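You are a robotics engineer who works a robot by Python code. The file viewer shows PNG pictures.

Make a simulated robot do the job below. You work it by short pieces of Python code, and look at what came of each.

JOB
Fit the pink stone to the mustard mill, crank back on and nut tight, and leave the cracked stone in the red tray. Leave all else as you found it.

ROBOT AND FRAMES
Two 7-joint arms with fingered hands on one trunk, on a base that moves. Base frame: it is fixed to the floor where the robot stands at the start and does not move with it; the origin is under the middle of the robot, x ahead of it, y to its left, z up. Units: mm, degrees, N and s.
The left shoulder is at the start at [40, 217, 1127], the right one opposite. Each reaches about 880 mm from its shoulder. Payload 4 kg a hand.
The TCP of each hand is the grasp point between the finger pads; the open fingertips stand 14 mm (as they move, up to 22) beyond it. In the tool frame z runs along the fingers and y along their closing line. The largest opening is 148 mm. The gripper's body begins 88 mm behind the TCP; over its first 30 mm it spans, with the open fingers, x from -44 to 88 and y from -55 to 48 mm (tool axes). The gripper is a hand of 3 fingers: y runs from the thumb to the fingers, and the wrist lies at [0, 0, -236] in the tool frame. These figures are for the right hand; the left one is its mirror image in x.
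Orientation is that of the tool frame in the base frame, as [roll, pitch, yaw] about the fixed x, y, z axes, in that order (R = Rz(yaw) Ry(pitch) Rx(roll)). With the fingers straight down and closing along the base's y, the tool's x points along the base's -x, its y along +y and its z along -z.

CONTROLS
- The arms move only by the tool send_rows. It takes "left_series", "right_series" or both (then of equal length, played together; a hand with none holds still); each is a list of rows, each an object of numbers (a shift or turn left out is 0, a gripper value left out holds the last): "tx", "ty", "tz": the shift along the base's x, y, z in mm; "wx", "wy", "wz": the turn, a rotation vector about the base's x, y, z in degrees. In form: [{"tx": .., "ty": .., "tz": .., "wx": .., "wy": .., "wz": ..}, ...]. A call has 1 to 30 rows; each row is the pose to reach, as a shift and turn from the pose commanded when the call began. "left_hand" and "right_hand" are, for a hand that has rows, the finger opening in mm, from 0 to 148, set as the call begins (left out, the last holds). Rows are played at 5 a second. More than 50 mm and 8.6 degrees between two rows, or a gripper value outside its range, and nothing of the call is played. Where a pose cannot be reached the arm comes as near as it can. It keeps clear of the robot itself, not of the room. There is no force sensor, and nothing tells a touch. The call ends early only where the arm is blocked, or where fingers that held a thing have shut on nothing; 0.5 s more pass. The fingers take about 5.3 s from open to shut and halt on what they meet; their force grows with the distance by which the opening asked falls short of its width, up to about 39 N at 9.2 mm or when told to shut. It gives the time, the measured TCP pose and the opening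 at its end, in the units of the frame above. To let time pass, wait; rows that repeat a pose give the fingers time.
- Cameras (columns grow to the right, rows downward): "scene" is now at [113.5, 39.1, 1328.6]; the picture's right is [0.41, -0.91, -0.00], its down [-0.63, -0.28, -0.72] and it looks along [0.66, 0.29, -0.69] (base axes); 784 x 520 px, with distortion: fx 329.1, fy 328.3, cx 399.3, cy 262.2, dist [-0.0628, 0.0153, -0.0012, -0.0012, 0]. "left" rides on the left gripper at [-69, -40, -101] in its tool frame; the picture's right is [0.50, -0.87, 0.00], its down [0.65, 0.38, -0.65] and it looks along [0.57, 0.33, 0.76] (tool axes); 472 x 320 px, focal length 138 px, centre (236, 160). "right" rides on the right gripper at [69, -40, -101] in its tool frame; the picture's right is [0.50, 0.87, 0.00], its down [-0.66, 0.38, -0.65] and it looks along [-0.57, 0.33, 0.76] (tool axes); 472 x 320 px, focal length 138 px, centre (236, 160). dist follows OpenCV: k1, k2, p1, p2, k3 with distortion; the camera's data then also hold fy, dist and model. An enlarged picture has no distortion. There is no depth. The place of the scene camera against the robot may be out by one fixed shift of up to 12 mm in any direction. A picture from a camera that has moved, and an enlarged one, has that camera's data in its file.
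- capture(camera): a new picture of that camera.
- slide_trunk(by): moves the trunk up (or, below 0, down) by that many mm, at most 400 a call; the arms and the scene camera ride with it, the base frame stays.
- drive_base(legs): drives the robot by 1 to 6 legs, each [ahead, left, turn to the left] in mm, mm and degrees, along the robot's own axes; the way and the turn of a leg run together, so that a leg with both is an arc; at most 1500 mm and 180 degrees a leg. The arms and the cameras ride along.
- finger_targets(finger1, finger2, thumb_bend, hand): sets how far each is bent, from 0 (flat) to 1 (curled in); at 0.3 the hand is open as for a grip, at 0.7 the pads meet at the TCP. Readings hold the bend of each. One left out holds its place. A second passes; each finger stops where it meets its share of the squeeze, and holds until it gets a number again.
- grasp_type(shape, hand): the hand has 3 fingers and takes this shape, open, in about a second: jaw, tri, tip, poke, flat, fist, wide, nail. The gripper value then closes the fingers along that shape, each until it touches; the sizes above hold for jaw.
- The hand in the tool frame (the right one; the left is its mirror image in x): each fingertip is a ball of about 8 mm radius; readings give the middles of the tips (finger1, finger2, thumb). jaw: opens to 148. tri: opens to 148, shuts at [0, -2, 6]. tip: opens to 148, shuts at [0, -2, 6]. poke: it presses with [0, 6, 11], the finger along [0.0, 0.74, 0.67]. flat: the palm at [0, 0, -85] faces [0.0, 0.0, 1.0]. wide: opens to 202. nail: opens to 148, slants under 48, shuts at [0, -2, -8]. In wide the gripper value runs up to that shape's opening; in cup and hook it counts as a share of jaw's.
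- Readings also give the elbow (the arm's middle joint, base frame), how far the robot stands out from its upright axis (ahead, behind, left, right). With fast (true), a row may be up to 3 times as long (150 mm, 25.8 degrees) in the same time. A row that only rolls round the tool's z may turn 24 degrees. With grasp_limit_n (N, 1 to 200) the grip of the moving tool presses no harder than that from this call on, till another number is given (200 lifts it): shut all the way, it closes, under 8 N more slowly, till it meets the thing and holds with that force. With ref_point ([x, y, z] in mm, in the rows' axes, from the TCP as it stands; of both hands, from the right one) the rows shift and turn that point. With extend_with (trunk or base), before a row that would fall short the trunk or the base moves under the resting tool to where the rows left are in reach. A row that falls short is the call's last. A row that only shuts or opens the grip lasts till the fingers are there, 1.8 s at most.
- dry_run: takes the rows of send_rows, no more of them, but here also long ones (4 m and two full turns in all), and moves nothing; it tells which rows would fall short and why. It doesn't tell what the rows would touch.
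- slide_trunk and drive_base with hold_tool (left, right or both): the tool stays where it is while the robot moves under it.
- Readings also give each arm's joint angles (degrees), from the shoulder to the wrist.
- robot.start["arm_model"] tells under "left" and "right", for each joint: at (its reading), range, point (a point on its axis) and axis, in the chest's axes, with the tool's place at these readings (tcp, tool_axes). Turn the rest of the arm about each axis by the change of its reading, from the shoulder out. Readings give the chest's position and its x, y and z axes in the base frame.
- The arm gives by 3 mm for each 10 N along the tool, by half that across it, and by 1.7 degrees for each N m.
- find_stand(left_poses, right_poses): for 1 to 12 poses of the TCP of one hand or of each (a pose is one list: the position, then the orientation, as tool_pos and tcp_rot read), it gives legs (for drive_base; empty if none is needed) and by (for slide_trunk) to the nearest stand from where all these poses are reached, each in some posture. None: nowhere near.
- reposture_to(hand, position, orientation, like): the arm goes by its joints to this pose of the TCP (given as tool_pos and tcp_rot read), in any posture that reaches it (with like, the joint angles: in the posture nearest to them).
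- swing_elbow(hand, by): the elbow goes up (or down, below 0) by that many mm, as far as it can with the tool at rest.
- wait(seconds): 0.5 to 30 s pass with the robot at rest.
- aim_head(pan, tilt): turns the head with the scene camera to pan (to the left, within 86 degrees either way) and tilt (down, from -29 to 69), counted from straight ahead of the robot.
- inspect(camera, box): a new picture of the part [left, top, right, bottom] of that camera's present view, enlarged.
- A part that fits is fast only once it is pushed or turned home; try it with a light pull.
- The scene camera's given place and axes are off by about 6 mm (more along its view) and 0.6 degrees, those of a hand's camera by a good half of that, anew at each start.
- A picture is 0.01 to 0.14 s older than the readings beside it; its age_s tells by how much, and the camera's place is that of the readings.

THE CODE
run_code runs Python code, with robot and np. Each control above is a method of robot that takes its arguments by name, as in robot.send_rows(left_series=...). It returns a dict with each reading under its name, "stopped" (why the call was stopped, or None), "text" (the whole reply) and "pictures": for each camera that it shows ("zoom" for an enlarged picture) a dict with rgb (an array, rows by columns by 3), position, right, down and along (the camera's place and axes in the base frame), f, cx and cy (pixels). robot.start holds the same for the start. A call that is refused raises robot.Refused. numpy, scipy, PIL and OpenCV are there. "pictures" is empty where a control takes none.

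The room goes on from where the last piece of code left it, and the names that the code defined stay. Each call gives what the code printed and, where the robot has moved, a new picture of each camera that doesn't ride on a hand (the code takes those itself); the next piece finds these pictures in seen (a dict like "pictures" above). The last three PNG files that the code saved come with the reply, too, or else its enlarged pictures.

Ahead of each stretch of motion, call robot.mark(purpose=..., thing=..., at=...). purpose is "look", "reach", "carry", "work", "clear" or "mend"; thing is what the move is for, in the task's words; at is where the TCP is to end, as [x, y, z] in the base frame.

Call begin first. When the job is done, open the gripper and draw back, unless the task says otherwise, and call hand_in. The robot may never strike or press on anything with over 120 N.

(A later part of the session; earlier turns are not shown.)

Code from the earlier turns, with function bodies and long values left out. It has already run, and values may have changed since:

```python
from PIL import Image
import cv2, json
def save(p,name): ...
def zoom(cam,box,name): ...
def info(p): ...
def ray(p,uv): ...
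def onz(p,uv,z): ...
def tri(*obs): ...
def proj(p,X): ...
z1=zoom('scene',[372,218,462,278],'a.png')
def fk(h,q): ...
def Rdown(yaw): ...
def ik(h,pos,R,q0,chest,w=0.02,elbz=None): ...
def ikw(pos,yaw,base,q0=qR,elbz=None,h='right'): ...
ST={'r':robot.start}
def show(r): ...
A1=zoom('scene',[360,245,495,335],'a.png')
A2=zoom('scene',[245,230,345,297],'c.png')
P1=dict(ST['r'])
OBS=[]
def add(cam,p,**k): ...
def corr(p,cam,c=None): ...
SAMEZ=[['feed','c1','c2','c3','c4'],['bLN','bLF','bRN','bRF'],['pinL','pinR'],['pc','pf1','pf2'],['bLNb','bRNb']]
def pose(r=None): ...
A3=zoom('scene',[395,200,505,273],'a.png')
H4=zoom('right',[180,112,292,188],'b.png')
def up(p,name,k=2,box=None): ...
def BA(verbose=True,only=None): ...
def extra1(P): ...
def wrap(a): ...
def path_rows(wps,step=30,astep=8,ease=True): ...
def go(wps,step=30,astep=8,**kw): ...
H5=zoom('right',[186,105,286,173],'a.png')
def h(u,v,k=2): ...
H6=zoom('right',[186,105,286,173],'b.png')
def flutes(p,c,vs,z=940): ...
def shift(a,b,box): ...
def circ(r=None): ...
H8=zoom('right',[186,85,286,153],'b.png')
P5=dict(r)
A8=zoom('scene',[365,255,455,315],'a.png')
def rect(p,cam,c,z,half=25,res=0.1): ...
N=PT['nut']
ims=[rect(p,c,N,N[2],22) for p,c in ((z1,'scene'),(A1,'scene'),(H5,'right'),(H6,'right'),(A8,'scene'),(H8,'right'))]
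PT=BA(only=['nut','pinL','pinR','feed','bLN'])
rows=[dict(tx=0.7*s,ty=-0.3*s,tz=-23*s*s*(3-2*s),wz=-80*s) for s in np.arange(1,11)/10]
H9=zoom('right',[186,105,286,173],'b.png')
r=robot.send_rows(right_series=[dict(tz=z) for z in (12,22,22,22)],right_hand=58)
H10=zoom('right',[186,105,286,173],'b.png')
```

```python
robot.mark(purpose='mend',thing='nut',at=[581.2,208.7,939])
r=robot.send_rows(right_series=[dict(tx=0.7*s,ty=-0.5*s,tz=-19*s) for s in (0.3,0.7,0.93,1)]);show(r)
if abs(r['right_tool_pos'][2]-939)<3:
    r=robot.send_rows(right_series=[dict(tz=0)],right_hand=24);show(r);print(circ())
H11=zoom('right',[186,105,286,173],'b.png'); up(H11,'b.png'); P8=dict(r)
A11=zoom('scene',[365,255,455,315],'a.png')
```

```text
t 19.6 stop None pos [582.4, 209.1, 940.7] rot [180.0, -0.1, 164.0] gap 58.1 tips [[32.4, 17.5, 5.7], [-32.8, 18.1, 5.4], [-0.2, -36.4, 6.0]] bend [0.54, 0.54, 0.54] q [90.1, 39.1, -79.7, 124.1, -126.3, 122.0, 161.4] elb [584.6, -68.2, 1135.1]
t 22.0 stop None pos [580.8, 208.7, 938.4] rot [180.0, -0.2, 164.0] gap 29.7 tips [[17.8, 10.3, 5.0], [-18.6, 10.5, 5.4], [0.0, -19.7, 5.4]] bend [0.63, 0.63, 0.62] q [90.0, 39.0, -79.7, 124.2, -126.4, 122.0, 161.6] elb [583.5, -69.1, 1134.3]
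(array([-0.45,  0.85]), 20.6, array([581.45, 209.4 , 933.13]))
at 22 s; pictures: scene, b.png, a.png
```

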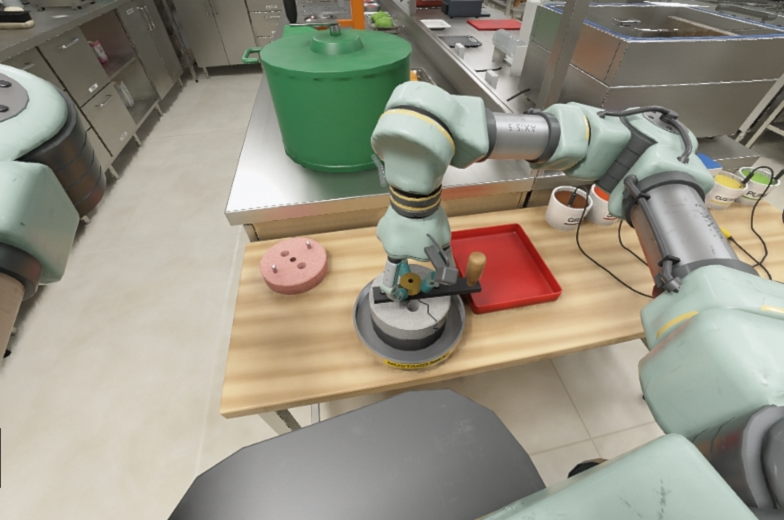

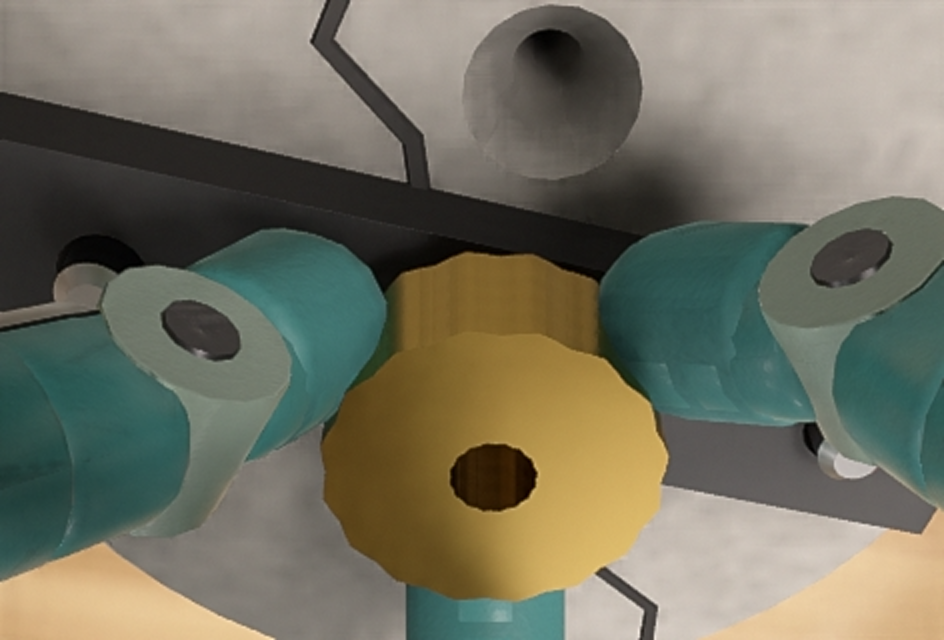

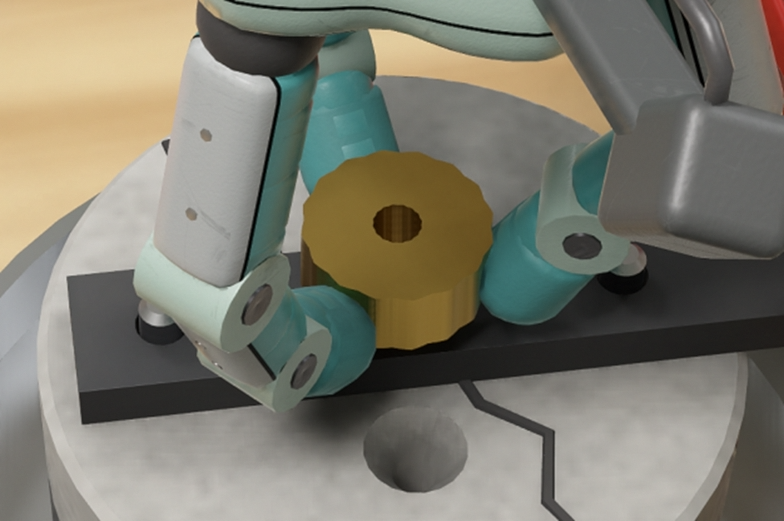

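```python
robot.mark(purpose='work',thing='nut',at=[581.2,208.7,939])
r=robot.send_rows(right_series=[dict(wz=a) for a in (4,12,21,30,39,45)]);show(r);print(circ())
H12=zoom('right',[186,105,286,173],'b.png'); up(H12,'b.png'); P9=dict(r)
```

```text
t 23.8 stop None pos [580.9, 208.4, 938.7] rot [179.7, -0.1, -150.9] gap 29.2 tips [[17.8, 11.3, 5.5], [-20.5, 10.2, 4.9], [0.9, -21.6, 5.1]] bend [0.64, 0.63, 0.62] q [94.7, 39.7, -85.7, 124.2, -121.0, 114.8, 119.7] elb [581.3, -72.8, 1155.9]
(array([-1.05,  0.19]), 21.9, array([581.7 , 209.09, 933.53]))
at 24 s; pictures: scene, b.png
```

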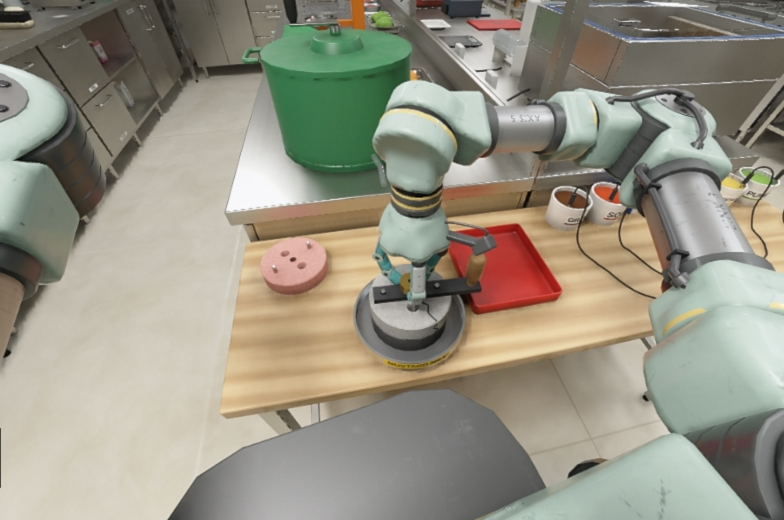

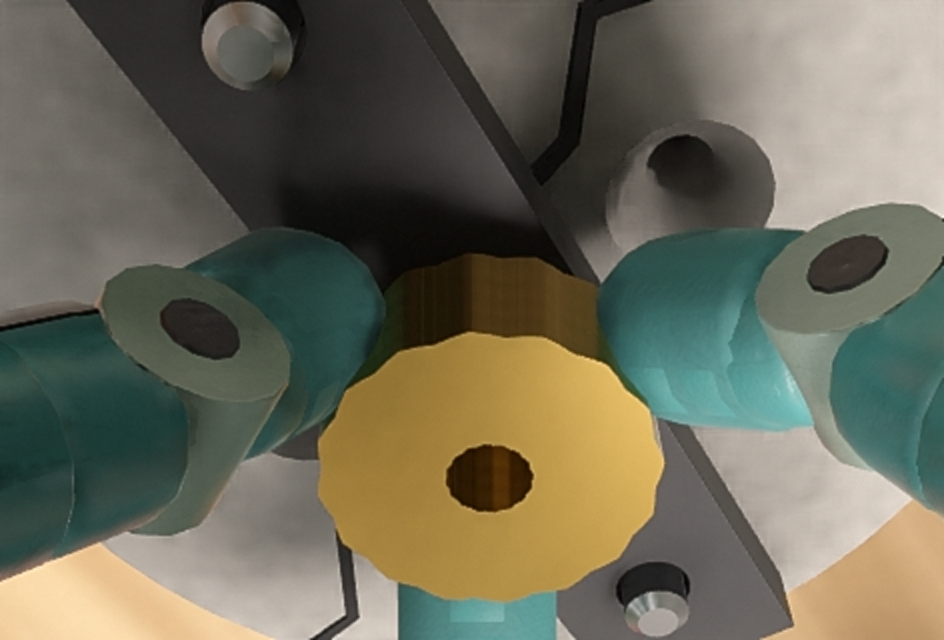

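```python
def roll_rows(total,dz=0,mx=22,dx=0,dy=0):
    n=int(np.ceil(abs(total)/mx+1.2));v=np.ones(n);v[0]=.45;v[-1]=.35;s=np.cumsum(v)/v.sum()
    return [dict(wz=float(total*a),tz=float(dz*a),tx=float(dx*a),ty=float(dy*a)) for a in s]
def allow(r): print([l for l in r['text'].split('\n') if 'allow' in l or 'short' in l or 'block' in l])
try:
    r=robot.send_rows(right_series=roll_rows(280,1.5))
except robot.Refused as e:
    print(e); r=robot.send_rows(right_series=roll_rows(280,0))
show(r);print(circ());allow(r)
H13=zoom('right',[186,105,286,173],'b.png'); up(H13,'b.png'); P10=dict(r)
A13=zoom('scene',[365,255,455,315],'a.png')
```

```text
t 27.2 stop None pos [580.2, 208.5, 941.0] rot [-179.7, -0.2, 129.2] gap 28.7 tips [[19.1, 10.4, 4.5], [-18.9, 11.3, 5.2], [0.9, -21.6, 5.1]] bend [0.63, 0.63, 0.62] q [115.6, 36.9, -112.5, 124.0, -101.8, 87.5, -151.8] elb [564.9, -61.5, 1248.3]
(array([-0.15,  0.17]), 21.8, array([580.4 , 208.49, 936.07]))
["right joints allow a turn about the tool's z of: [360.0, -20.0]"]
at 27 s; pictures: scene, b.png, a.png
```

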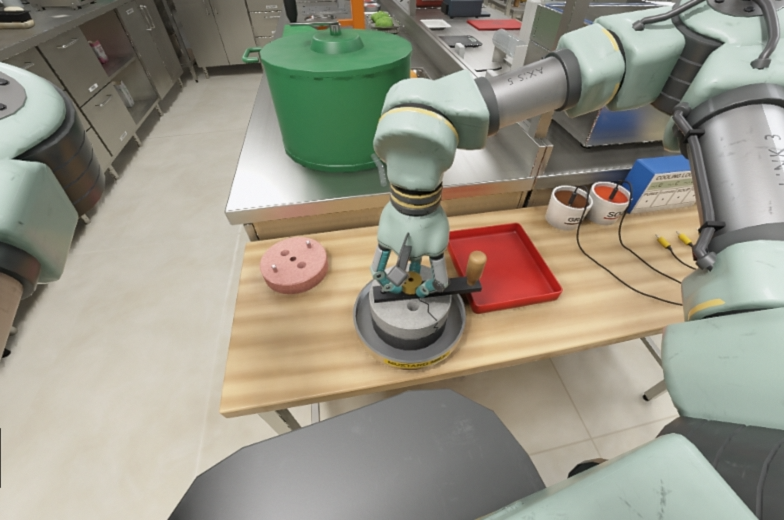

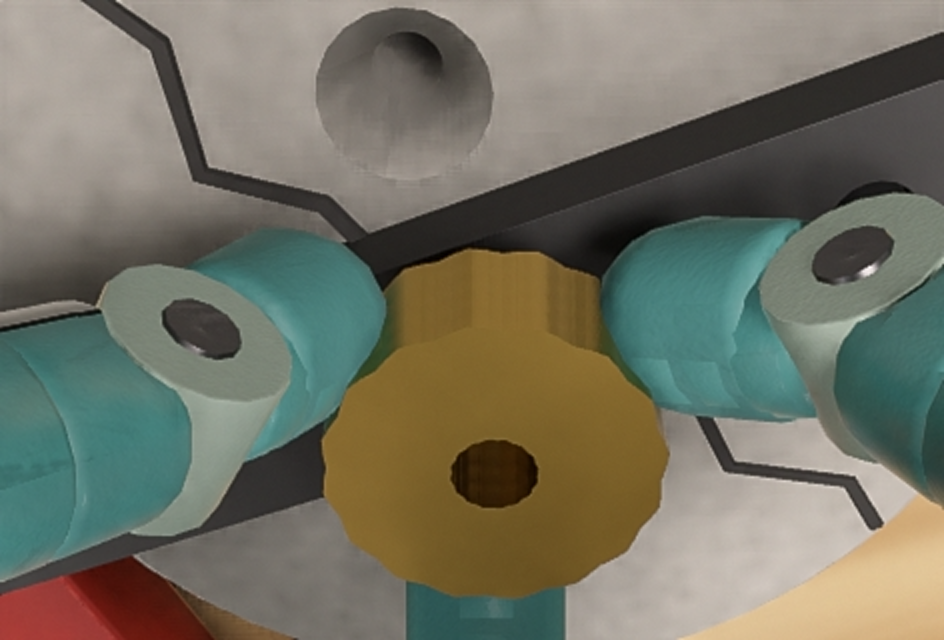

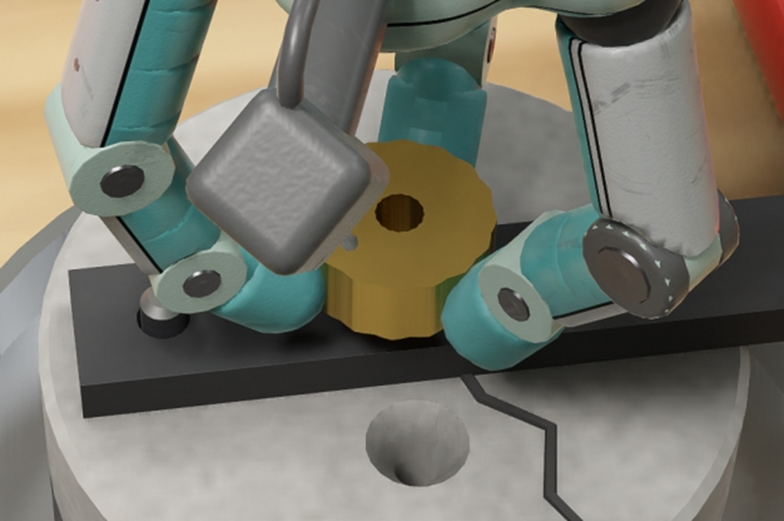

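```python
add('right',H12,pinR=h(245,54),pinL=h(657,620),feed=h(690,193))
add('right',H13,feed=h(404,95),c1=h(200,174),c2=h(160,44),c3=h(850,484))
add('right',H10,pinL=h(812,370),c3=h(630,525),bLF=h(875,444))
def nut_rise(A):
    s_n,c1=shift(A13,A,[372,190,430,238]); s_f,c2=shift(A13,A,[350,390,580,510])
    q=corr(A,'scene');k=(proj(q,N+[0,0,1])-proj(q,N))[0]
    return round(float((s_n-s_f)@k/(k@k))+1.1,2),(s_n-s_f).round(1),c1,c2
def rewind(total,dz=0,bump=6,opening=54,dx=0,dy=0):
    rows=roll_rows(total,dz,23,dx,dy);n=len(rows)
    for i,w in enumerate(rows):
        w['tz']+=bump*min(1,(i+1)/1.5,(n-1-i)/2)
    r=robot.send_rows(right_series=[dict(tz=0)]+rows,right_hand=opening);show(r);return r
r=rewind(-330,dz=0)
r=robot.send_rows(right_series=[dict(tz=0)],right_hand=24);show(r);print(circ())
A14=zoom('scene',[365,255,455,315],'b.png')
if 27<r['right_finger_gap']<33 and np.linalg.norm(circ()[0])<3:
    r=robot.send_rows(right_series=roll_rows(330,2.6));show(r);print(circ());allow(r)
    A15=zoom('scene',[365,255,455,315],'a.png');print(nut_rise(A15))
```

```text
Traceback (most recent call last):
  File "code29", line 14, in <module>
    r=rewind(-330,dz=0)
  File "code29", line 13, in rewind
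    r=robot.send_rows(right_series=[dict(tz=0)]+rows,right_hand=opening);show(r);return r
Refused: row 2 steps farther than a row can; nothing moved
at 27 s; pictures: scene
```

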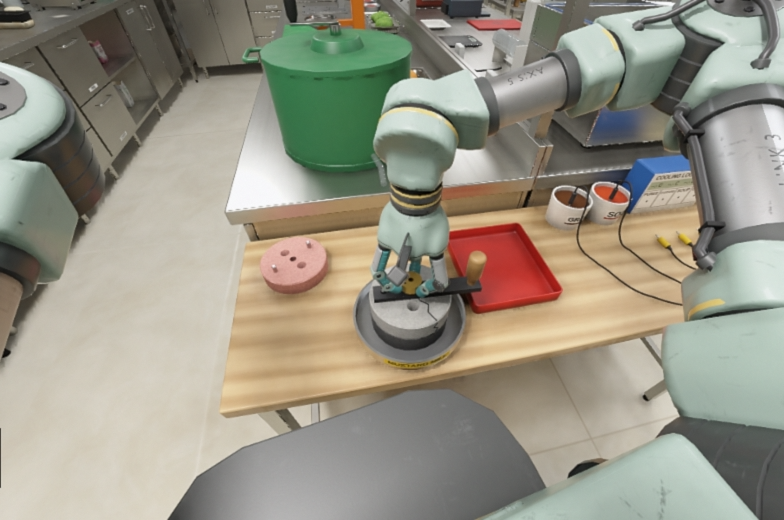

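```python
def rewind(total,dz=0,bump=5,opening=54,dx=0,dy=0):
    sg=np.sign(total);mid=abs(total)-16;n=int(np.ceil(mid/23))
    rows=[dict(tz=0),dict(tz=0)]+[dict(wz=float(sg*(8+mid*i/n)),tz=bump) for i in range(n+1)]+[dict(wz=total,tz=dz,tx=dx,ty=dy)]
    r=robot.send_rows(right_series=rows,right_hand=opening);show(r);return r
r=rewind(-330,dz=0)
r=robot.send_rows(right_series=[dict(tz=0)],right_hand=24);show(r);print(circ())
A14=zoom('scene',[365,255,455,315],'b.png')
if 27<r['right_finger_gap']<33 and np.linalg.norm(circ()[0])<3:
    r=robot.send_rows(right_series=roll_rows(330,2.6));show(r);print(circ());allow(r)
    A15=zoom('scene',[365,255,455,315],'a.png');print(nut_rise(A15))
```

```text
t 32.5 stop None pos [581.7, 209.2, 941.5] rot [179.8, -0.4, 158.8] gap 53.9 tips [[30.2, 17.0, 4.9], [-29.7, 18.6, 6.1], [0.2, -35.1, 6.3]] bend [0.56, 0.56, 0.55] q [91.0, 39.1, -80.1, 123.8, -125.2, 121.3, 166.7] elb [582.3, -65.3, 1139.6]
t 34.1 stop None pos [582.2, 209.3, 941.4] rot [179.8, -0.4, 158.9] gap 31.0 tips [[19.3, 11.1, 5.7], [-17.9, 11.1, 5.5], [0.9, -19.7, 3.7]] bend [0.63, 0.64, 0.62] q [90.9, 39.3, -80.1, 124.0, -125.3, 121.2, 166.6] elb [579.9, -72.0, 1132.7]
(array([0.7 , 1.32]), 21.0, array([581.99, 210.81, 936.44]))
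t 38.0 stop None pos [581.1, 207.9, 943.3] rot [-179.9, -0.1, 129.3] gap 30.6 tips [[18.1, 10.0, 5.1], [-17.9, 11.1, 5.5], [0.6, -20.3, 5.1]] bend [0.63, 0.63, 0.62] q [116.0, 37.0, -112.3, 124.2, -101.7, 87.7, -151.8] elb [561.7, -64.0, 1252.1]
(array([-0.21,  0.37]), 20.7, array([581.51, 207.97, 938.07]))
["right joints allow a turn about the tool's z of: [360.0, -20.0]"]
(2.41, array([-0.1, -4.8]), 0.984, 0.993)
at 38 s; pictures: scene, b.png, a.png
```

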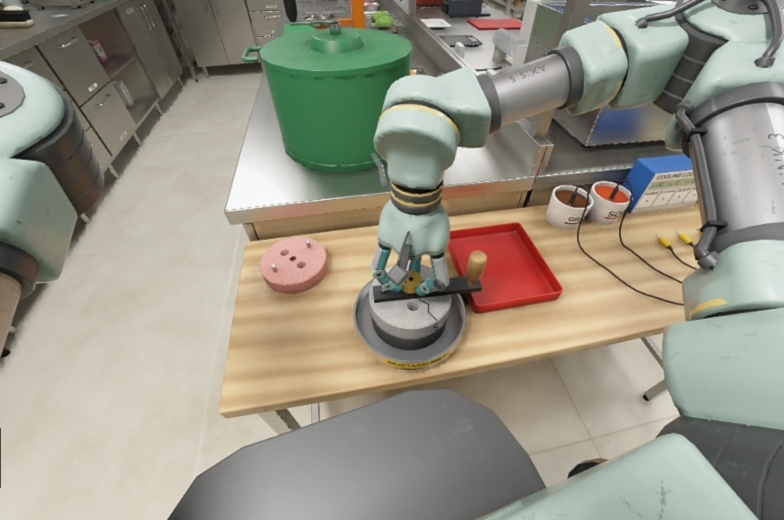

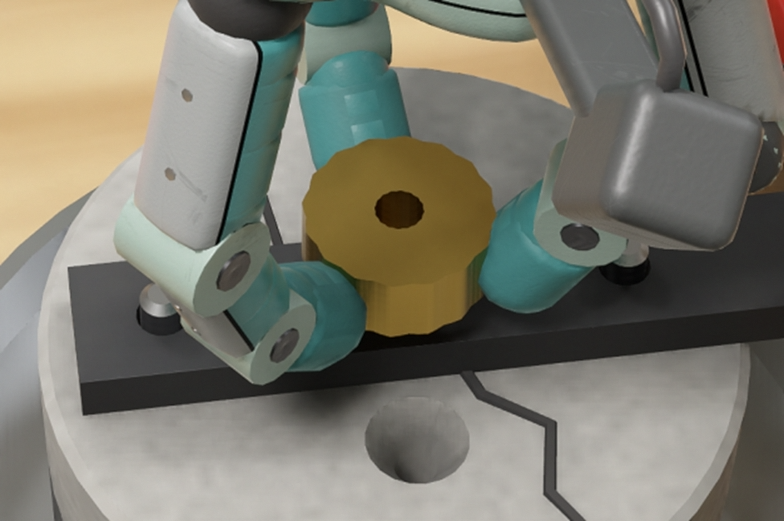

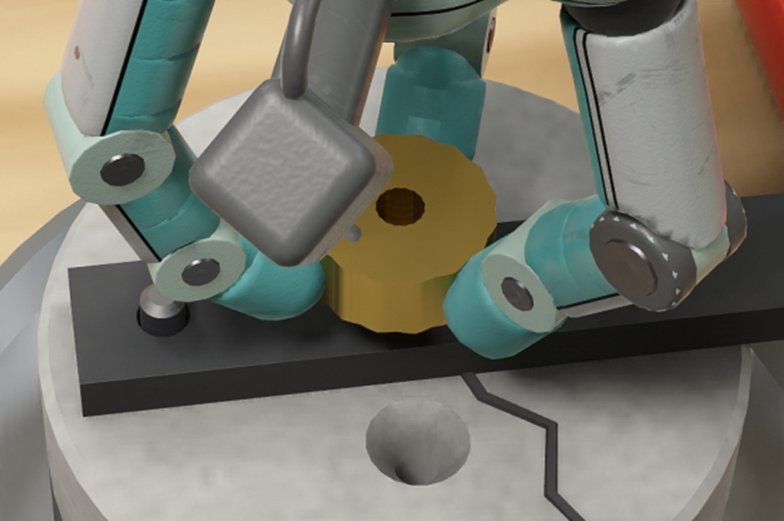

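```python
LOG=[1.1,2.41];back=-2.3
for k in range(3):
    r=rewind(-330,dz=back)
    if r['stopped'] or r['right_finger_gap']<50: break
    r=robot.send_rows(right_series=[dict(tz=0)],right_hand=24);show(r);print(circ())
    if not(27<r['right_finger_gap']<33 and np.linalg.norm(circ()[0])<3.5): break
    r=robot.send_rows(right_series=roll_rows(330,3.2));show(r);print(circ())
    A16=zoom('scene',[365,255,455,315],'a.png');nr=nut_rise(A16);print('RISE',nr);LOG.append(nr[0])
    back=-(3.2-(LOG[-1]-LOG[-2]))
    if r['stopped'] or not 0.7<LOG[-1]-LOG[-2]<1.75: break
print(LOG)
H16=zoom('right',[186,105,286,173],'b.png'); up(H16,'b.png')
```

```text
t 43.0 stop None pos [580.9, 209.2, 942.9] rot [-179.9, -0.3, 158.8] gap 55.3 tips [[29.6, 17.4, 5.2], [-30.7, 16.9, 5.7], [0.5, -35.3, 6.3]] bend [0.56, 0.56, 0.55] q [92.9, 39.3, -82.1, 124.1, -123.1, 119.1, 168.1] elb [580.5, -68.8, 1147.2]
t 44.7 stop None pos [581.4, 207.5, 941.9] rot [-179.9, -0.3, 159.0] gap 32.4 tips [[18.2, 9.9, 4.5], [-19.5, 11.9, 4.8], [-0.5, -21.2, 2.8]] bend [0.64, 0.63, 0.62] q [92.8, 39.3, -82.2, 124.1, -123.2, 119.0, 167.9] elb [580.5, -68.8, 1147.2]
(array([-1.21,  0.4 ]), 21.6, array([582.65, 207.44, 937.86]))
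t 48.7 stop None pos [580.5, 209.1, 943.5] rot [179.8, -0.4, 129.1] gap 32.9 tips [[17.6, 9.9, 4.8], [-18.7, 11.4, 4.9], [-0.5, -19.5, 4.2]] bend [0.64, 0.63, 0.62] q [116.4, 36.9, -112.8, 124.4, -101.4, 87.0, -151.3] elb [559.9, -62.9, 1256.1]
(array([-0.95,  1.05]), 20.6, array([581.9 , 209.06, 938.86]))
RISE (3.48, array([ 0.5, -8.6]), 0.985, 0.995)
t 53.7 stop None pos [579.6, 207.9, 945.5] rot [179.8, -0.2, 158.6] gap 53.6 tips [[29.1, 16.5, 5.9], [-30.6, 18.3, 6.1], [-0.6, -34.4, 6.2]] bend [0.56, 0.55, 0.56] q [94.7, 39.6, -84.2, 124.2, -121.3, 116.7, 169.3] elb [580.0, -73.0, 1149.6]
t 55.1 stop None pos [579.8, 208.7, 943.8] rot [179.8, -0.2, 159.0] gap 29.2 tips [[19.2, 11.0, 4.9], [-19.5, 11.3, 5.4], [0.8, -20.5, 5.4]] bend [0.63, 0.63, 0.63] q [94.6, 39.8, -84.3, 124.2, -121.4, 116.6, 169.0] elb [578.7, -72.4, 1154.1]
(array([-0.23,  1.22]), 21.7, array([580.44, 209.78, 938.57]))
t 59.0 stop None pos [580.3, 208.2, 945.0] rot [-179.8, -0.3, 129.1] gap 29.8 tips [[19.2, 11.0, 4.9], [-19.5, 11.3, 5.4], [0.8, -20.5, 5.4]] bend [0.63, 0.63, 0.63] q [117.3, 36.7, -113.5, 124.1, -100.3, 86.7, -151.8] elb [559.7, -60.5, 1257.8]
(array([-0.23,  1.22]), 21.7, array([581.36, 208.81, 939.76]))
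RISE (4.73, array([  0.3, -13.2]), 0.986, 0.989)
t 64.9 stop None pos [581.0, 208.1, 943.3] rot [179.9, 0.0, 159.0] gap 54.6 tips [[29.8, 16.1, 4.9], [-30.2, 17.0, 5.8], [0.7, -34.9, 5.4]] bend [0.56, 0.56, 0.55] q [96.8, 39.7, -87.1, 124.1, -119.3, 113.6, 170.3] elb [579.6, -72.8, 1162.5]
t 67.2 stop None pos [581.0, 208.4, 942.9] rot [179.9, 0.1, 159.0] gap 32.0 tips [[18.1, 11.5, 3.7], [-18.8, 11.1, 4.7], [0.1, -19.6, 4.1]] bend [0.64, 0.63, 0.62] q [96.7, 39.6, -87.1, 124.3, -119.4, 113.6, 170.5] elb [575.7, -69.4, 1161.5]
(array([-0.24,  1.36]), 21.0, array([581.72, 209.58, 938.74]))
t 71.2 stop None pos [580.3, 208.7, 947.4] rot [-179.9, -0.2, 129.0] gap 31.8 tips [[18.1, 11.5, 3.7], [-18.8, 11.1, 4.7], [0.1, -19.6, 4.1]] bend [0.64, 0.63, 0.62] q [118.1, 36.5, -114.2, 124.1, -99.7, 86.1, -151.7] elb [555.8, -60.7, 1259.2]
(array([-0.24,  1.36]), 21.0, array([581.49, 209.37, 943.23]))
Traceback (most recent call last):
  File "code31", line 9, in <module>
    A16=zoom('scene',[365,255,455,315],'a.png');nr=nut_rise(A16);print('RISE',nr);LOG.append(nr[0])
                                                   ~~~~~~~~^^^^^
  File "code29", line 6, in nut_rise
    s_n,c1=shift(A13,A,[372,190,430,238]); s_f,c2=shift(A13,A,[350,390,580,510])
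           ~~~~~^^^^^^^^^^^^^^^^^^^^^^^^^
  File "code20", line 14, in shift
    cc,W=cv2.findTransformECC(ga[box[1]:box[3],box[0]:box[2]],gb,W,cv2.MOTION_TRANSLATION,(3,100,1e-6),None,1)
         ~~~~~~~~~~~~~~~~~~~~^^^^^^^^^^^^^^^^^^^^^^^^^^^^^^^^^^^^^^^^^^^^^^^^^^^^^^^^^^^^^^^^^^^^^^^^^^^^^^^^^
cv2.error: OpenCV(4.12.0) /io/opencv/modules/video/src/ecc.cpp:589: error: (-7:Iterations do not converge) The algorithm stopped before its convergence. The correlation is going to be minimized. Images may be uncorrelated or non-overlapped in function 'findTransformECC'
at 71 s; pictures: scene, a.png
```

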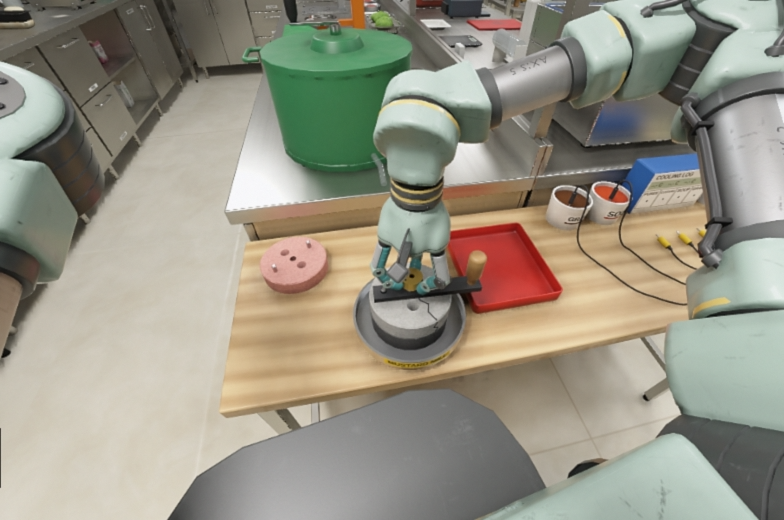

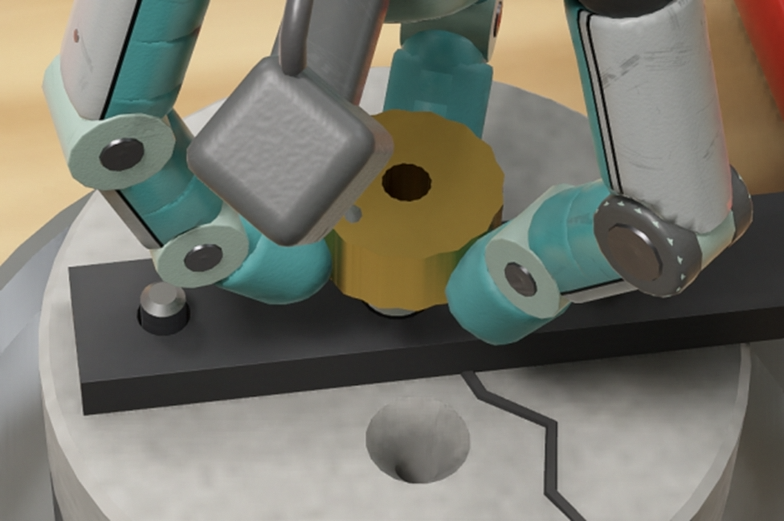

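```python
PT=BA(only=['nut','pinL','pinR','feed','bLN','pc','ppF','pf1','pf2'])
H17=zoom('right',[186,105,286,173],'b.png'); up(H17,'b.png'); P17=dict(ST['r'])
def fitc(V):
    V=np.array(V);A=np.c_[2*V[:,:2],np.ones(len(V))];s=np.linalg.lstsq(A,(V[:,:2]**2).sum(1),rcond=None)[0];rr=np.sqrt(s[2]+s[0]**2+s[1]**2)
    return s[:2],rr,np.hypot(*(V[:,:2]-s[:2]).T)-rr
q=corr(A2,'scene');zt=PT['pc'][2]
print(fitc([onz(q,uv,zt-1.5) for uv in [(121,265),(150,345),(230,408),(320,424),(450,402),(560,335),(625,255),(637,195),(590,105),(430,53),(280,88),(175,168)]]))
for z in (817,819,821,823):print(z,fitc([onz(q,uv,z) for uv in [(170,418),(250,477),(355,495),(470,476),(570,418),(635,337),(654,268)]]))
print('near pin',onz(q,(229,274),PT['ppF'][2]))
```

```text
{'scene': array([-4.34, -2.9 , -5.17,  0.16,  0.43, -0.07]), 'right': array([ 0.78, -0.42, -0.04, -0.14, -0.65, -0.41])} [1.36 1.87 2.52 0.16 0.14 0.14 0.51 1.54 1.83 0.11 0.14 0.12]
bLN [567.75 265.97 919.21] [1.09 0.76 2.49] [0.5, 0.3]
feed [554.45 208.   909.37] [0.31 0.34 2.46] [0.3, 0.5, 0.9, 1.3, 1.8, 0.6, 2.2, 1.6]
nut [580.74 208.36 940.71] [0.49 0.42 2.51] [0.1, 0.8, 0.9, 1.7, 1.1, 1.3, 2.1]
pc [738.75 414.6  848.78] [1.48 1.35 3.09] [0.2, 0.1]
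pf1 [719.58 397.04 848.79] [1.39 1.28 3.09] [0.2, 0.2]
pf2 [757.4  432.29 848.78] [1.57 1.5  3.07] [0.1, 0.3, 0.5]
pinL [580.53 249.79 925.64] [0.46 0.47 2.47] [0.4, 0.3, 1.1, 2.0, 0.8, 0.5]
pinR [580.75 165.94 925.64] [0.37 0.32 2.46] [0.5, 0.7, 0.8, 0.2, 0.8, 2.6, 0.7]
ppF [766.52 383.48 864.7 ] [1.58 1.3  3.01] [0.3, 0.4, 0.6]
(array([738.02, 413.83]), np.float64(64.04673339293238), array([ 1.15, -0.69,  0.44,  0.46,  0.13, -1.18,  0.1 ,  0.38, -0.04,  0.61, -0.09, -1.32]))
817 (array([740.69, 415.75]), np.float64(65.75698433043732), array([ 0.06, -0.21, -0.08,  0.59, -0.21, -0.51,  0.36]))
819 (array([738.87, 415.19]), np.float64(65.49930832624781), array([ 0.06, -0.21, -0.08,  0.58, -0.21, -0.51,  0.36]))
821 (array([737.04, 414.63]), np.float64(65.2416323220782), array([ 0.06, -0.21, -0.08,  0.58, -0.21, -0.51,  0.36]))
823 (array([735.21, 414.07]), np.float64(64.98395631788667), array([ 0.06, -0.21, -0.08,  0.58, -0.21, -0.51,  0.36]))
near pin [710.29 444.98 864.7 ]
at 71 s; pictures: b.png
```

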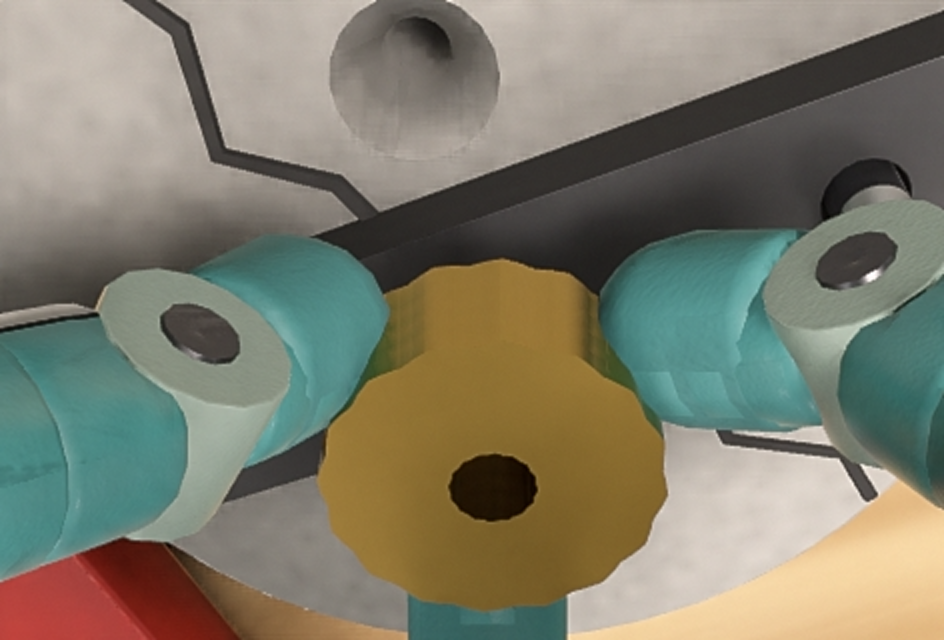

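```python
p,_=pose()
wps=[[p[0],p[1],985,-4],[575,385,985,-20],[575,385,848,-20]]
rows=path_rows([list(np.array(w[:3])-p)+[w[3]] for w in wps])
print(robot.dry_run(right_series=rows)['text'])
robot.mark(purpose='carry',thing='nut',at=[575,385,839])
r=robot.send_rows(right_series=rows);show(r);allow(r)
A18=zoom('scene',[365,255,455,315],'a.png')
H18=zoom('right',[186,105,286,173],'b.png'); up(H18,'b.png'); P18=dict(ST['r'])
h18=robot.capture(camera='right')['pictures']['right'];up(h18,'c.png')
```

```text
every row is in reach
right fingertips at the last pose, as now bent (base frame): [[580.0, 405.0, 844.0], [592.0, 371.0, 843.0], [556.0, 378.0, 844.0]]
t 75.0 stop None pos [576.7, 384.7, 850.0] rot [-179.9, -0.1, 108.9] gap 31.8 tips [[18.1, 11.5, 3.7], [-18.8, 11.1, 4.7], [0.1, -19.6, 4.1]] bend [0.64, 0.63, 0.62] q [103.0, 7.4, -113.7, 102.7, -103.7, 77.8, -118.1] elb [598.5, 123.4, 1197.8]
["right joints allow a turn about the tool's z of: [320.0, -50.0]"]
at 75 s; pictures: scene, a.png, b.png, c.png
```

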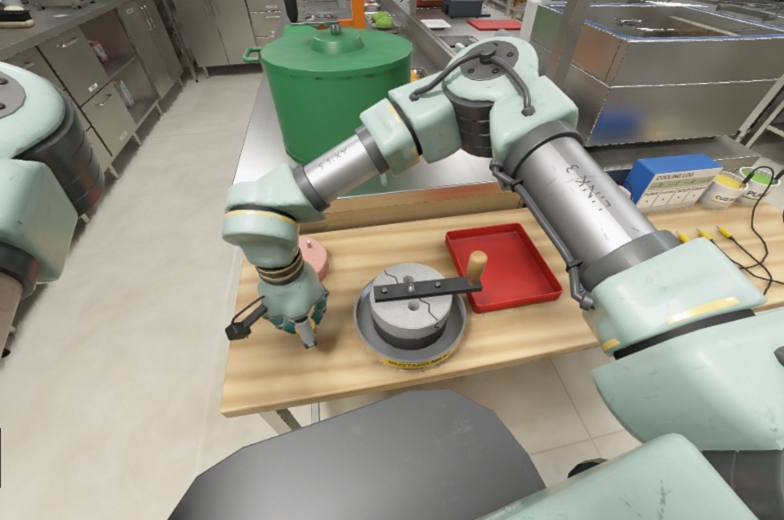

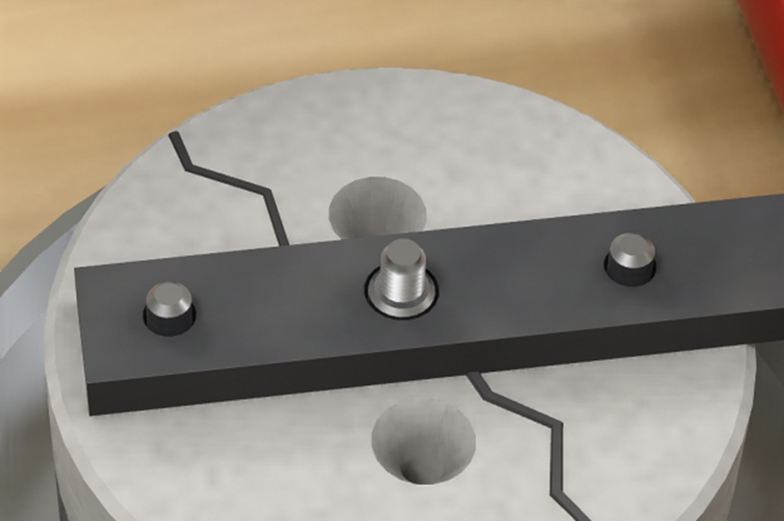

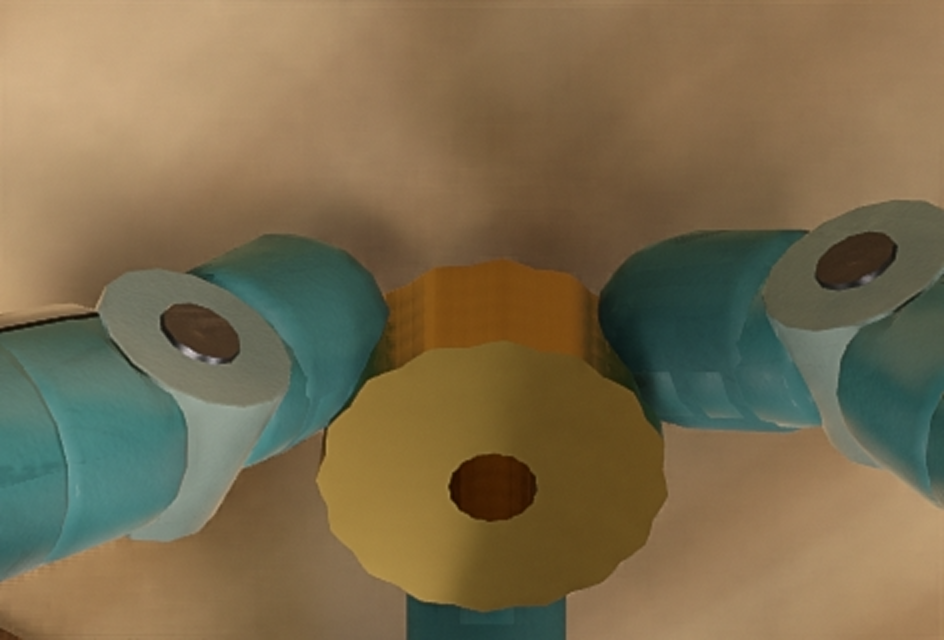

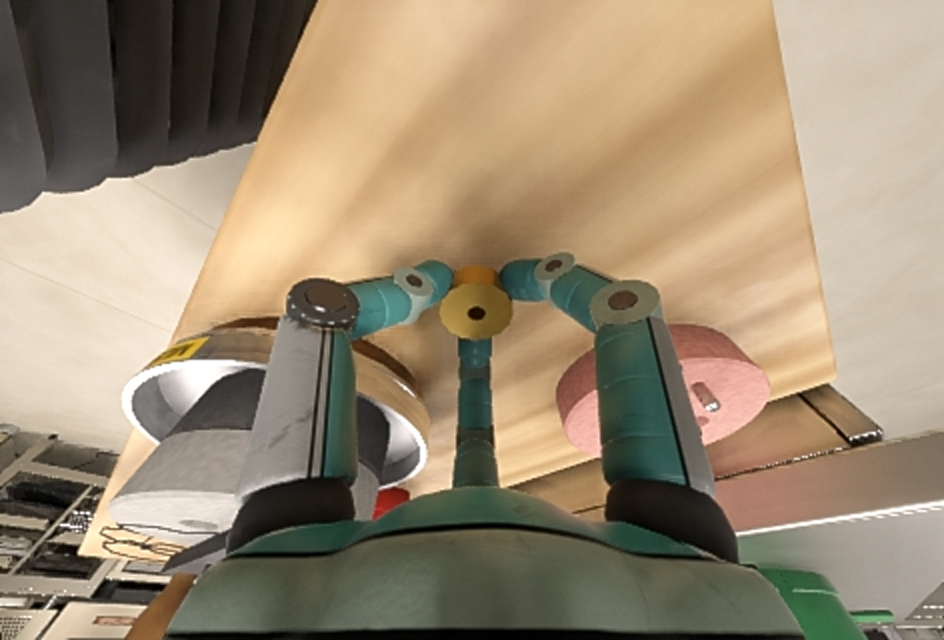

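```python
H19=zoom('right',[330,150,430,218],'b.png'); up(H19,'b.png')
A19=zoom('scene',[205,350,315,423],'a.png')
for z in (816,819.5,823):
    print(z,[onz(corr(h18,'right'),h(*uv),z) for uv in ((772,0),(835,373))],[onz(corr(A2,'scene'),uv,z) for uv in ((10,96),)])
```

```text
816 [array([563.86, 521.32, 816.  ]), array([822.8 , 532.83, 816.  ])] [array([834.66, 532.84, 816.  ])]
819.5 [array([562.63, 519.14, 819.5 ]), array([814.87, 530.35, 819.5 ])] [array([830.82, 531.06, 819.5 ])]
823 [array([561.4 , 516.97, 823.  ]), array([806.94, 527.88, 823.  ])] [array([826.99, 529.28, 823.  ])]
at 75 s; pictures: b.png, a.png
```

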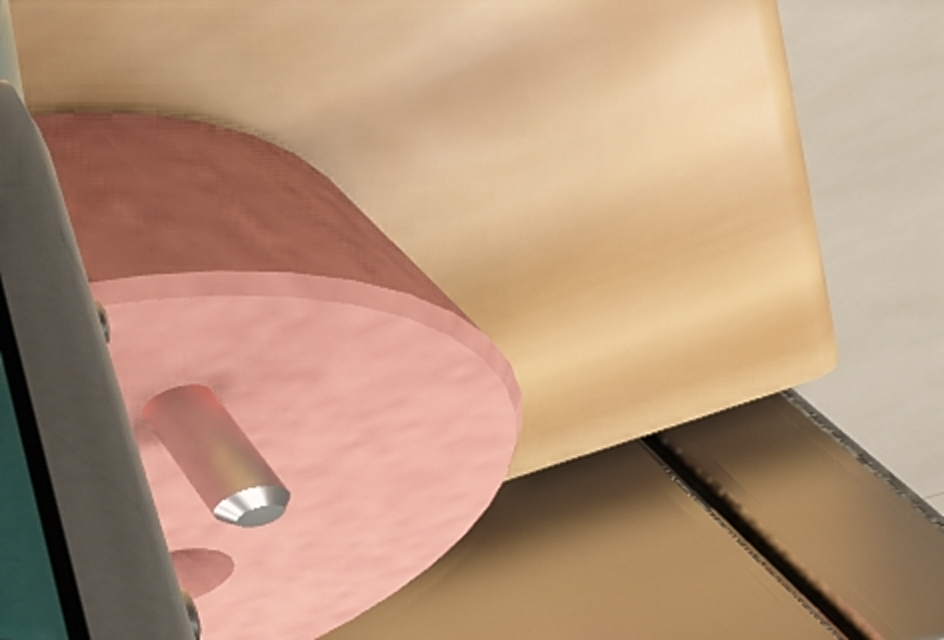

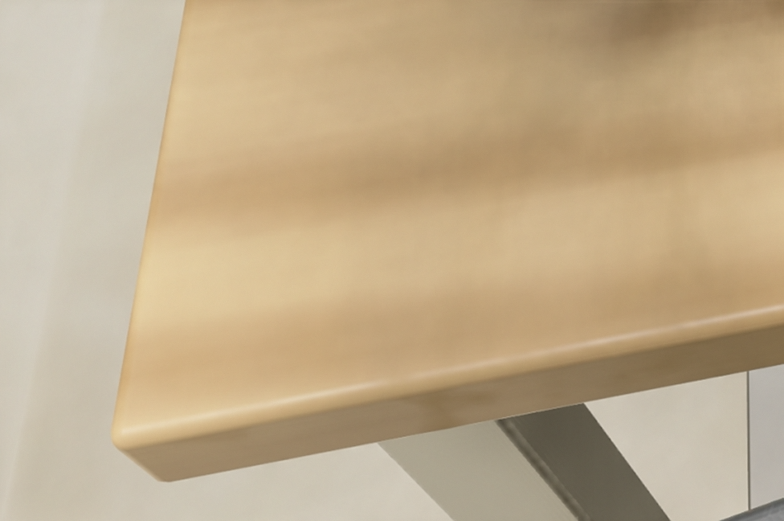

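```python
add('scene',A2,ppN=(229,274)); add('right',H19,ppN=h(260,516))
SAMEZ.append(['ppN','ppF'])
PT=BA(only=['nut','pinL','pinR','feed','bLN','pc','ppF','ppN'])
for z in (814,816,818,820,822):
    print(z,[round(float(np.linalg.norm((onz(corr(H19,'right'),h(*uv),z)-PT['pc'])[:2])),1) for uv in ((60,113),(150,114),(250,133),(310,165))])
```

```text
{'scene': array([-3.85, -3.33, -6.03,  0.14,  0.37,  0.01]), 'right': array([ 0.59, -0.38,  0.17, -0.15, -0.59, -0.35])} [1.35 1.87 2.41 0.15 0.14 0.13 0.5  1.54 1.84 0.09 0.14 0.12]
bLN [568.02 266.18 919.18] [1.07 0.75 2.47] [0.5, 0.3]
feed [554.52 208.03 909.54] [0.3  0.33 2.44] [0.4, 0.4, 1.0, 1.4, 1.8, 0.5, 2.2, 1.5]
nut [580.78 208.35 940.88] [0.5  0.42 2.49] [0.1, 0.7, 1.0, 1.7, 1.3, 1.4, 2.0]
pc [739.11 415.   848.94] [1.37 1.18 2.85] [0.1, 0.1]
pinL [580.63 249.77 925.76] [0.46 0.47 2.45] [0.6, 0.4, 1.2, 1.9, 0.9, 0.6]
pinR [580.79 166.02 925.77] [0.38 0.32 2.44] [0.4, 0.8, 0.9, 0.1, 0.7, 2.5, 0.7]
ppF [766.54 383.56 865.2 ] [1.26 1.01 2.63] [0.4, 0.2, 0.8]
ppN [711.55 446.96 865.25] [2.13 0.53 2.62] [1.8, 0.4]
814 [60.7, 62.1, 64.2, 65.6]
816 [62.5, 63.4, 64.8, 65.6]
818 [64.4, 64.8, 65.6, 65.7]
820 [66.3, 66.3, 66.4, 66.0]
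822 [68.2, 67.9, 67.4, 66.5]
at 75 s; pictures: none, as the robot has not moved
```

```python
def totool(X,P): p,R=pose(P); return R.T@(np.array(X)-p)
X,e=tri((corr(A3,'scene'),(535,345)),(corr(H4,'right'),h(160,160)));print(totool(X,P1),e,P1['right_fingertips'])
X,e=tri((corr(A3,'scene'),(206,442)),(corr(H4,'right'),h(816,160)));print(totool(X,P1),e)
def drawtips(pic,cam,P,k=1,r=8,dz=0):
    im=cv2.resize(np.array(pic['rgb']).astype(np.uint8),None,fx=k,fy=k,interpolation=cv2.INTER_CUBIC);p,R=pose(P);q=corr(pic,cam)
    for t in np.array(P['right_fingertips'])@R.T+p-[0,0,dz]:
        u=proj(q,t)[0];rr=r*q['f']/np.linalg.norm(t-q['position']);cv2.circle(im,(int(u[0]*k),int(u[1]*k)),int(rr*k),(255,255,0),1)
    return im
Image.fromarray(drawtips(A8,'scene',P5)).save('a.png');Image.fromarray(drawtips(A11,'scene',P8)).save('b.png')
```

```text
[  1.01 -39.63   7.53] [0.6, 0.6] [[31.5, 19.8, 6.2], [-31.9, 18.8, 6.0], [-0.1, -38.0, 5.8]]
[35.93 18.29  5.09] [0.5, 0.5]
at 75 s; pictures: a.png, b.png
```

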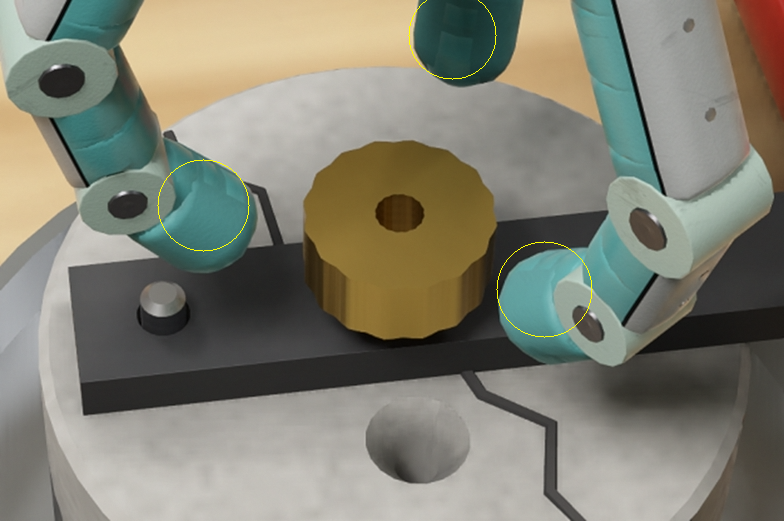

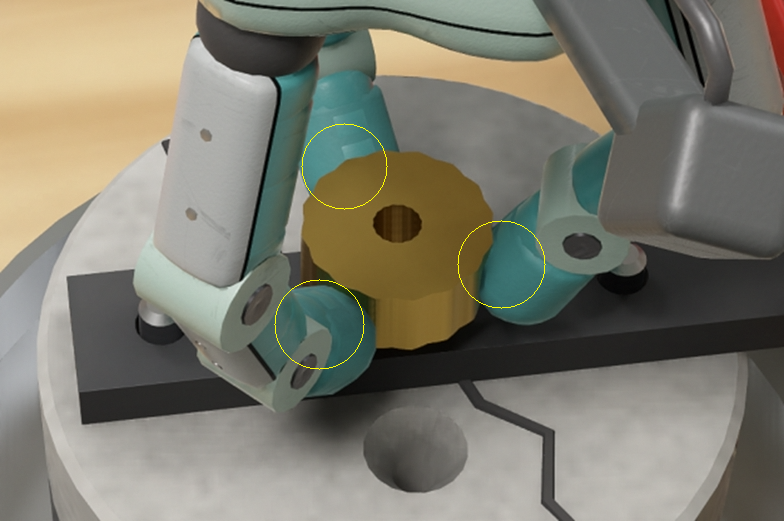

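```python
robot.mark(purpose='carry',thing='nut',at=[576,385,837])
r=robot.send_rows(right_series=[dict(tz=z) for z in (-5,-9,-11.5,-12.5)]);show(r);PN=dict(r)
H20=zoom('right',[186,105,286,173],'b.png'); up(H20,'b.png')
robot.mark(purpose='clear',thing='nut',at=[576,385,838])
r=robot.send_rows(right_series=[dict(tz=0)],right_hand=56);show(r);PN2=dict(r)
H21=zoom('right',[186,105,286,173],'a.png'); up(H21,'a.png')
```

```text
t 76.0 stop None pos [576.4, 386.3, 837.4] rot [-179.9, -0.1, 108.9] gap 31.8 tips [[18.1, 11.5, 3.7], [-18.8, 11.1, 4.7], [0.1, -19.6, 4.1]] bend [0.64, 0.63, 0.62] q [101.6, 7.1, -114.5, 102.5, -104.8, 76.9, -117.3] elb [598.9, 131.2, 1190.5]
t 77.2 stop None pos [576.4, 386.4, 837.9] rot [-179.9, -0.1, 108.9] gap 56.2 tips [[30.8, 17.7, 5.6], [-30.9, 18.7, 6.0], [-0.2, -35.2, 5.6]] bend [0.55, 0.55, 0.55] q [101.7, 7.1, -114.5, 102.5, -104.8, 76.9, -117.3] elb [600.8, 127.9, 1191.0]
at 77 s; pictures: scene, b.png, a.png
```

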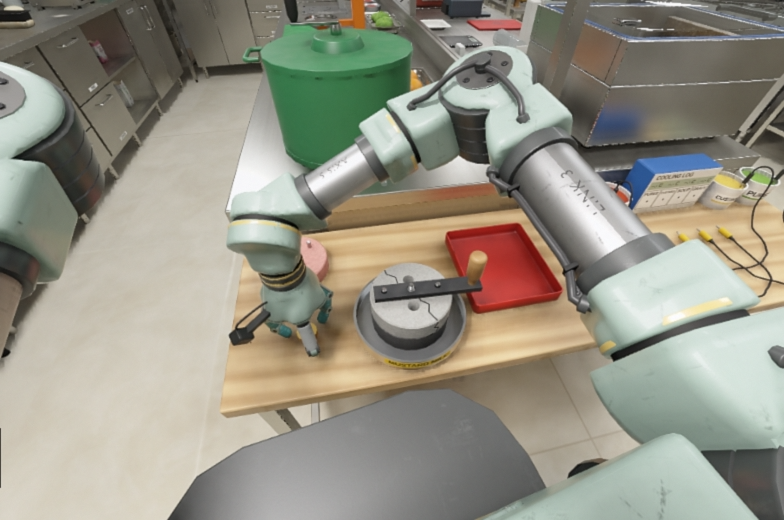

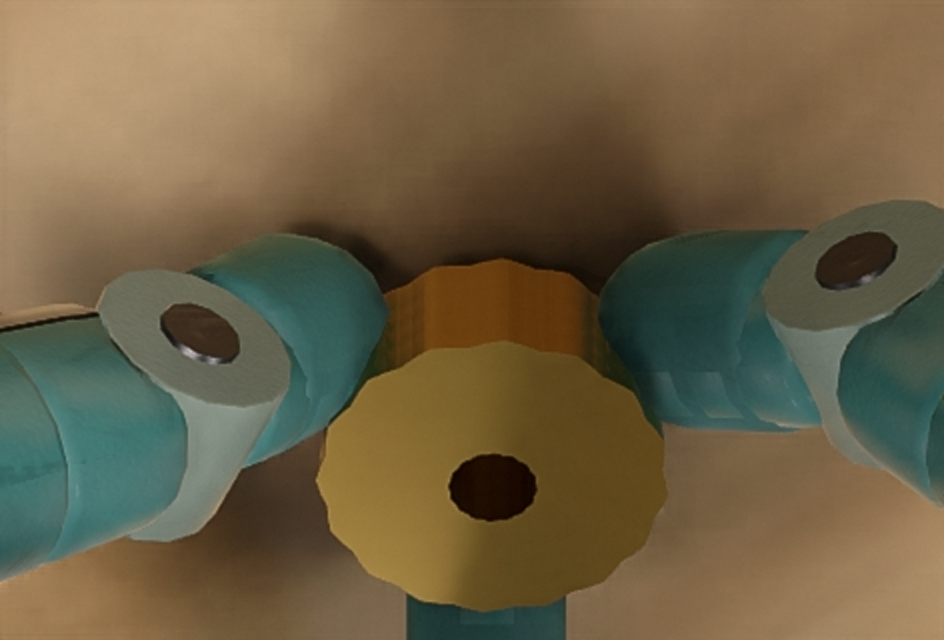

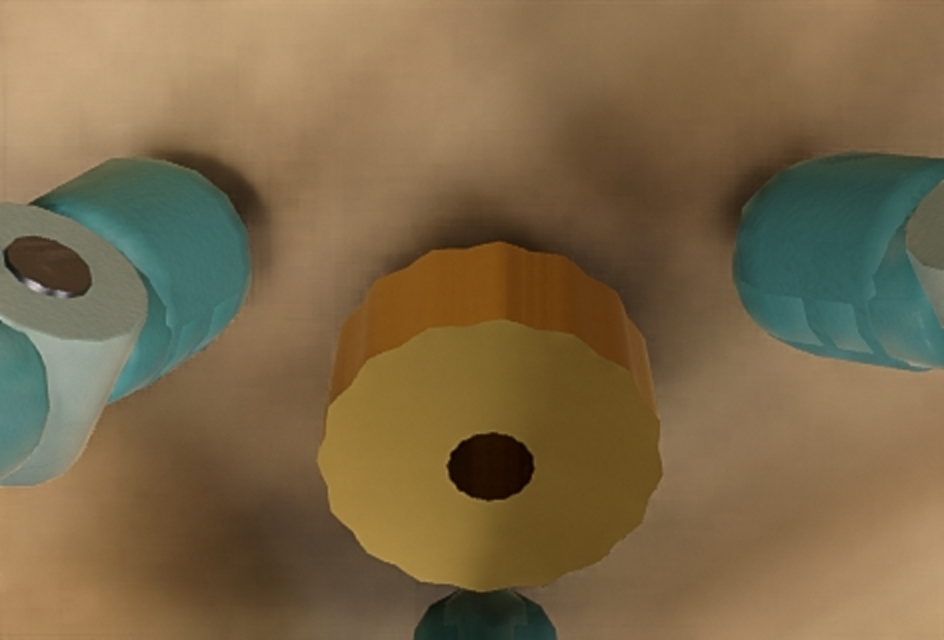

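```python
robot.mark(purpose='reach',thing='crank',at=[588,184,927])
p,_=pose()
r=go([[p[0],p[1],900,0],[580,340,975,-8],[588,184,975,-18.9],[588,184,928,-18.9]],right_hand=60)
P22=dict(r)
H22=zoom('right',[176,95,296,176],'a.png'); up(H22,'a.png')
A22=zoom('scene',[365,245,495,331],'b.png')
A23=zoom('scene',[275,310,335,350],'c.png')
```

```text
t 80.4 stop None pos [586.9, 181.9, 927.2] rot [179.8, -0.4, 90.2] gap 59.8 tips [[32.6, 18.6, 4.8], [-33.4, 19.2, 4.9], [0.4, -38.4, 6.5]] bend [0.54, 0.54, 0.54] q [116.1, 40.8, -116.3, 125.4, -103.6, 85.3, -114.7] elb [554.8, -87.1, 1243.5]
at 80 s; pictures: scene, a.png, b.png, c.png
```

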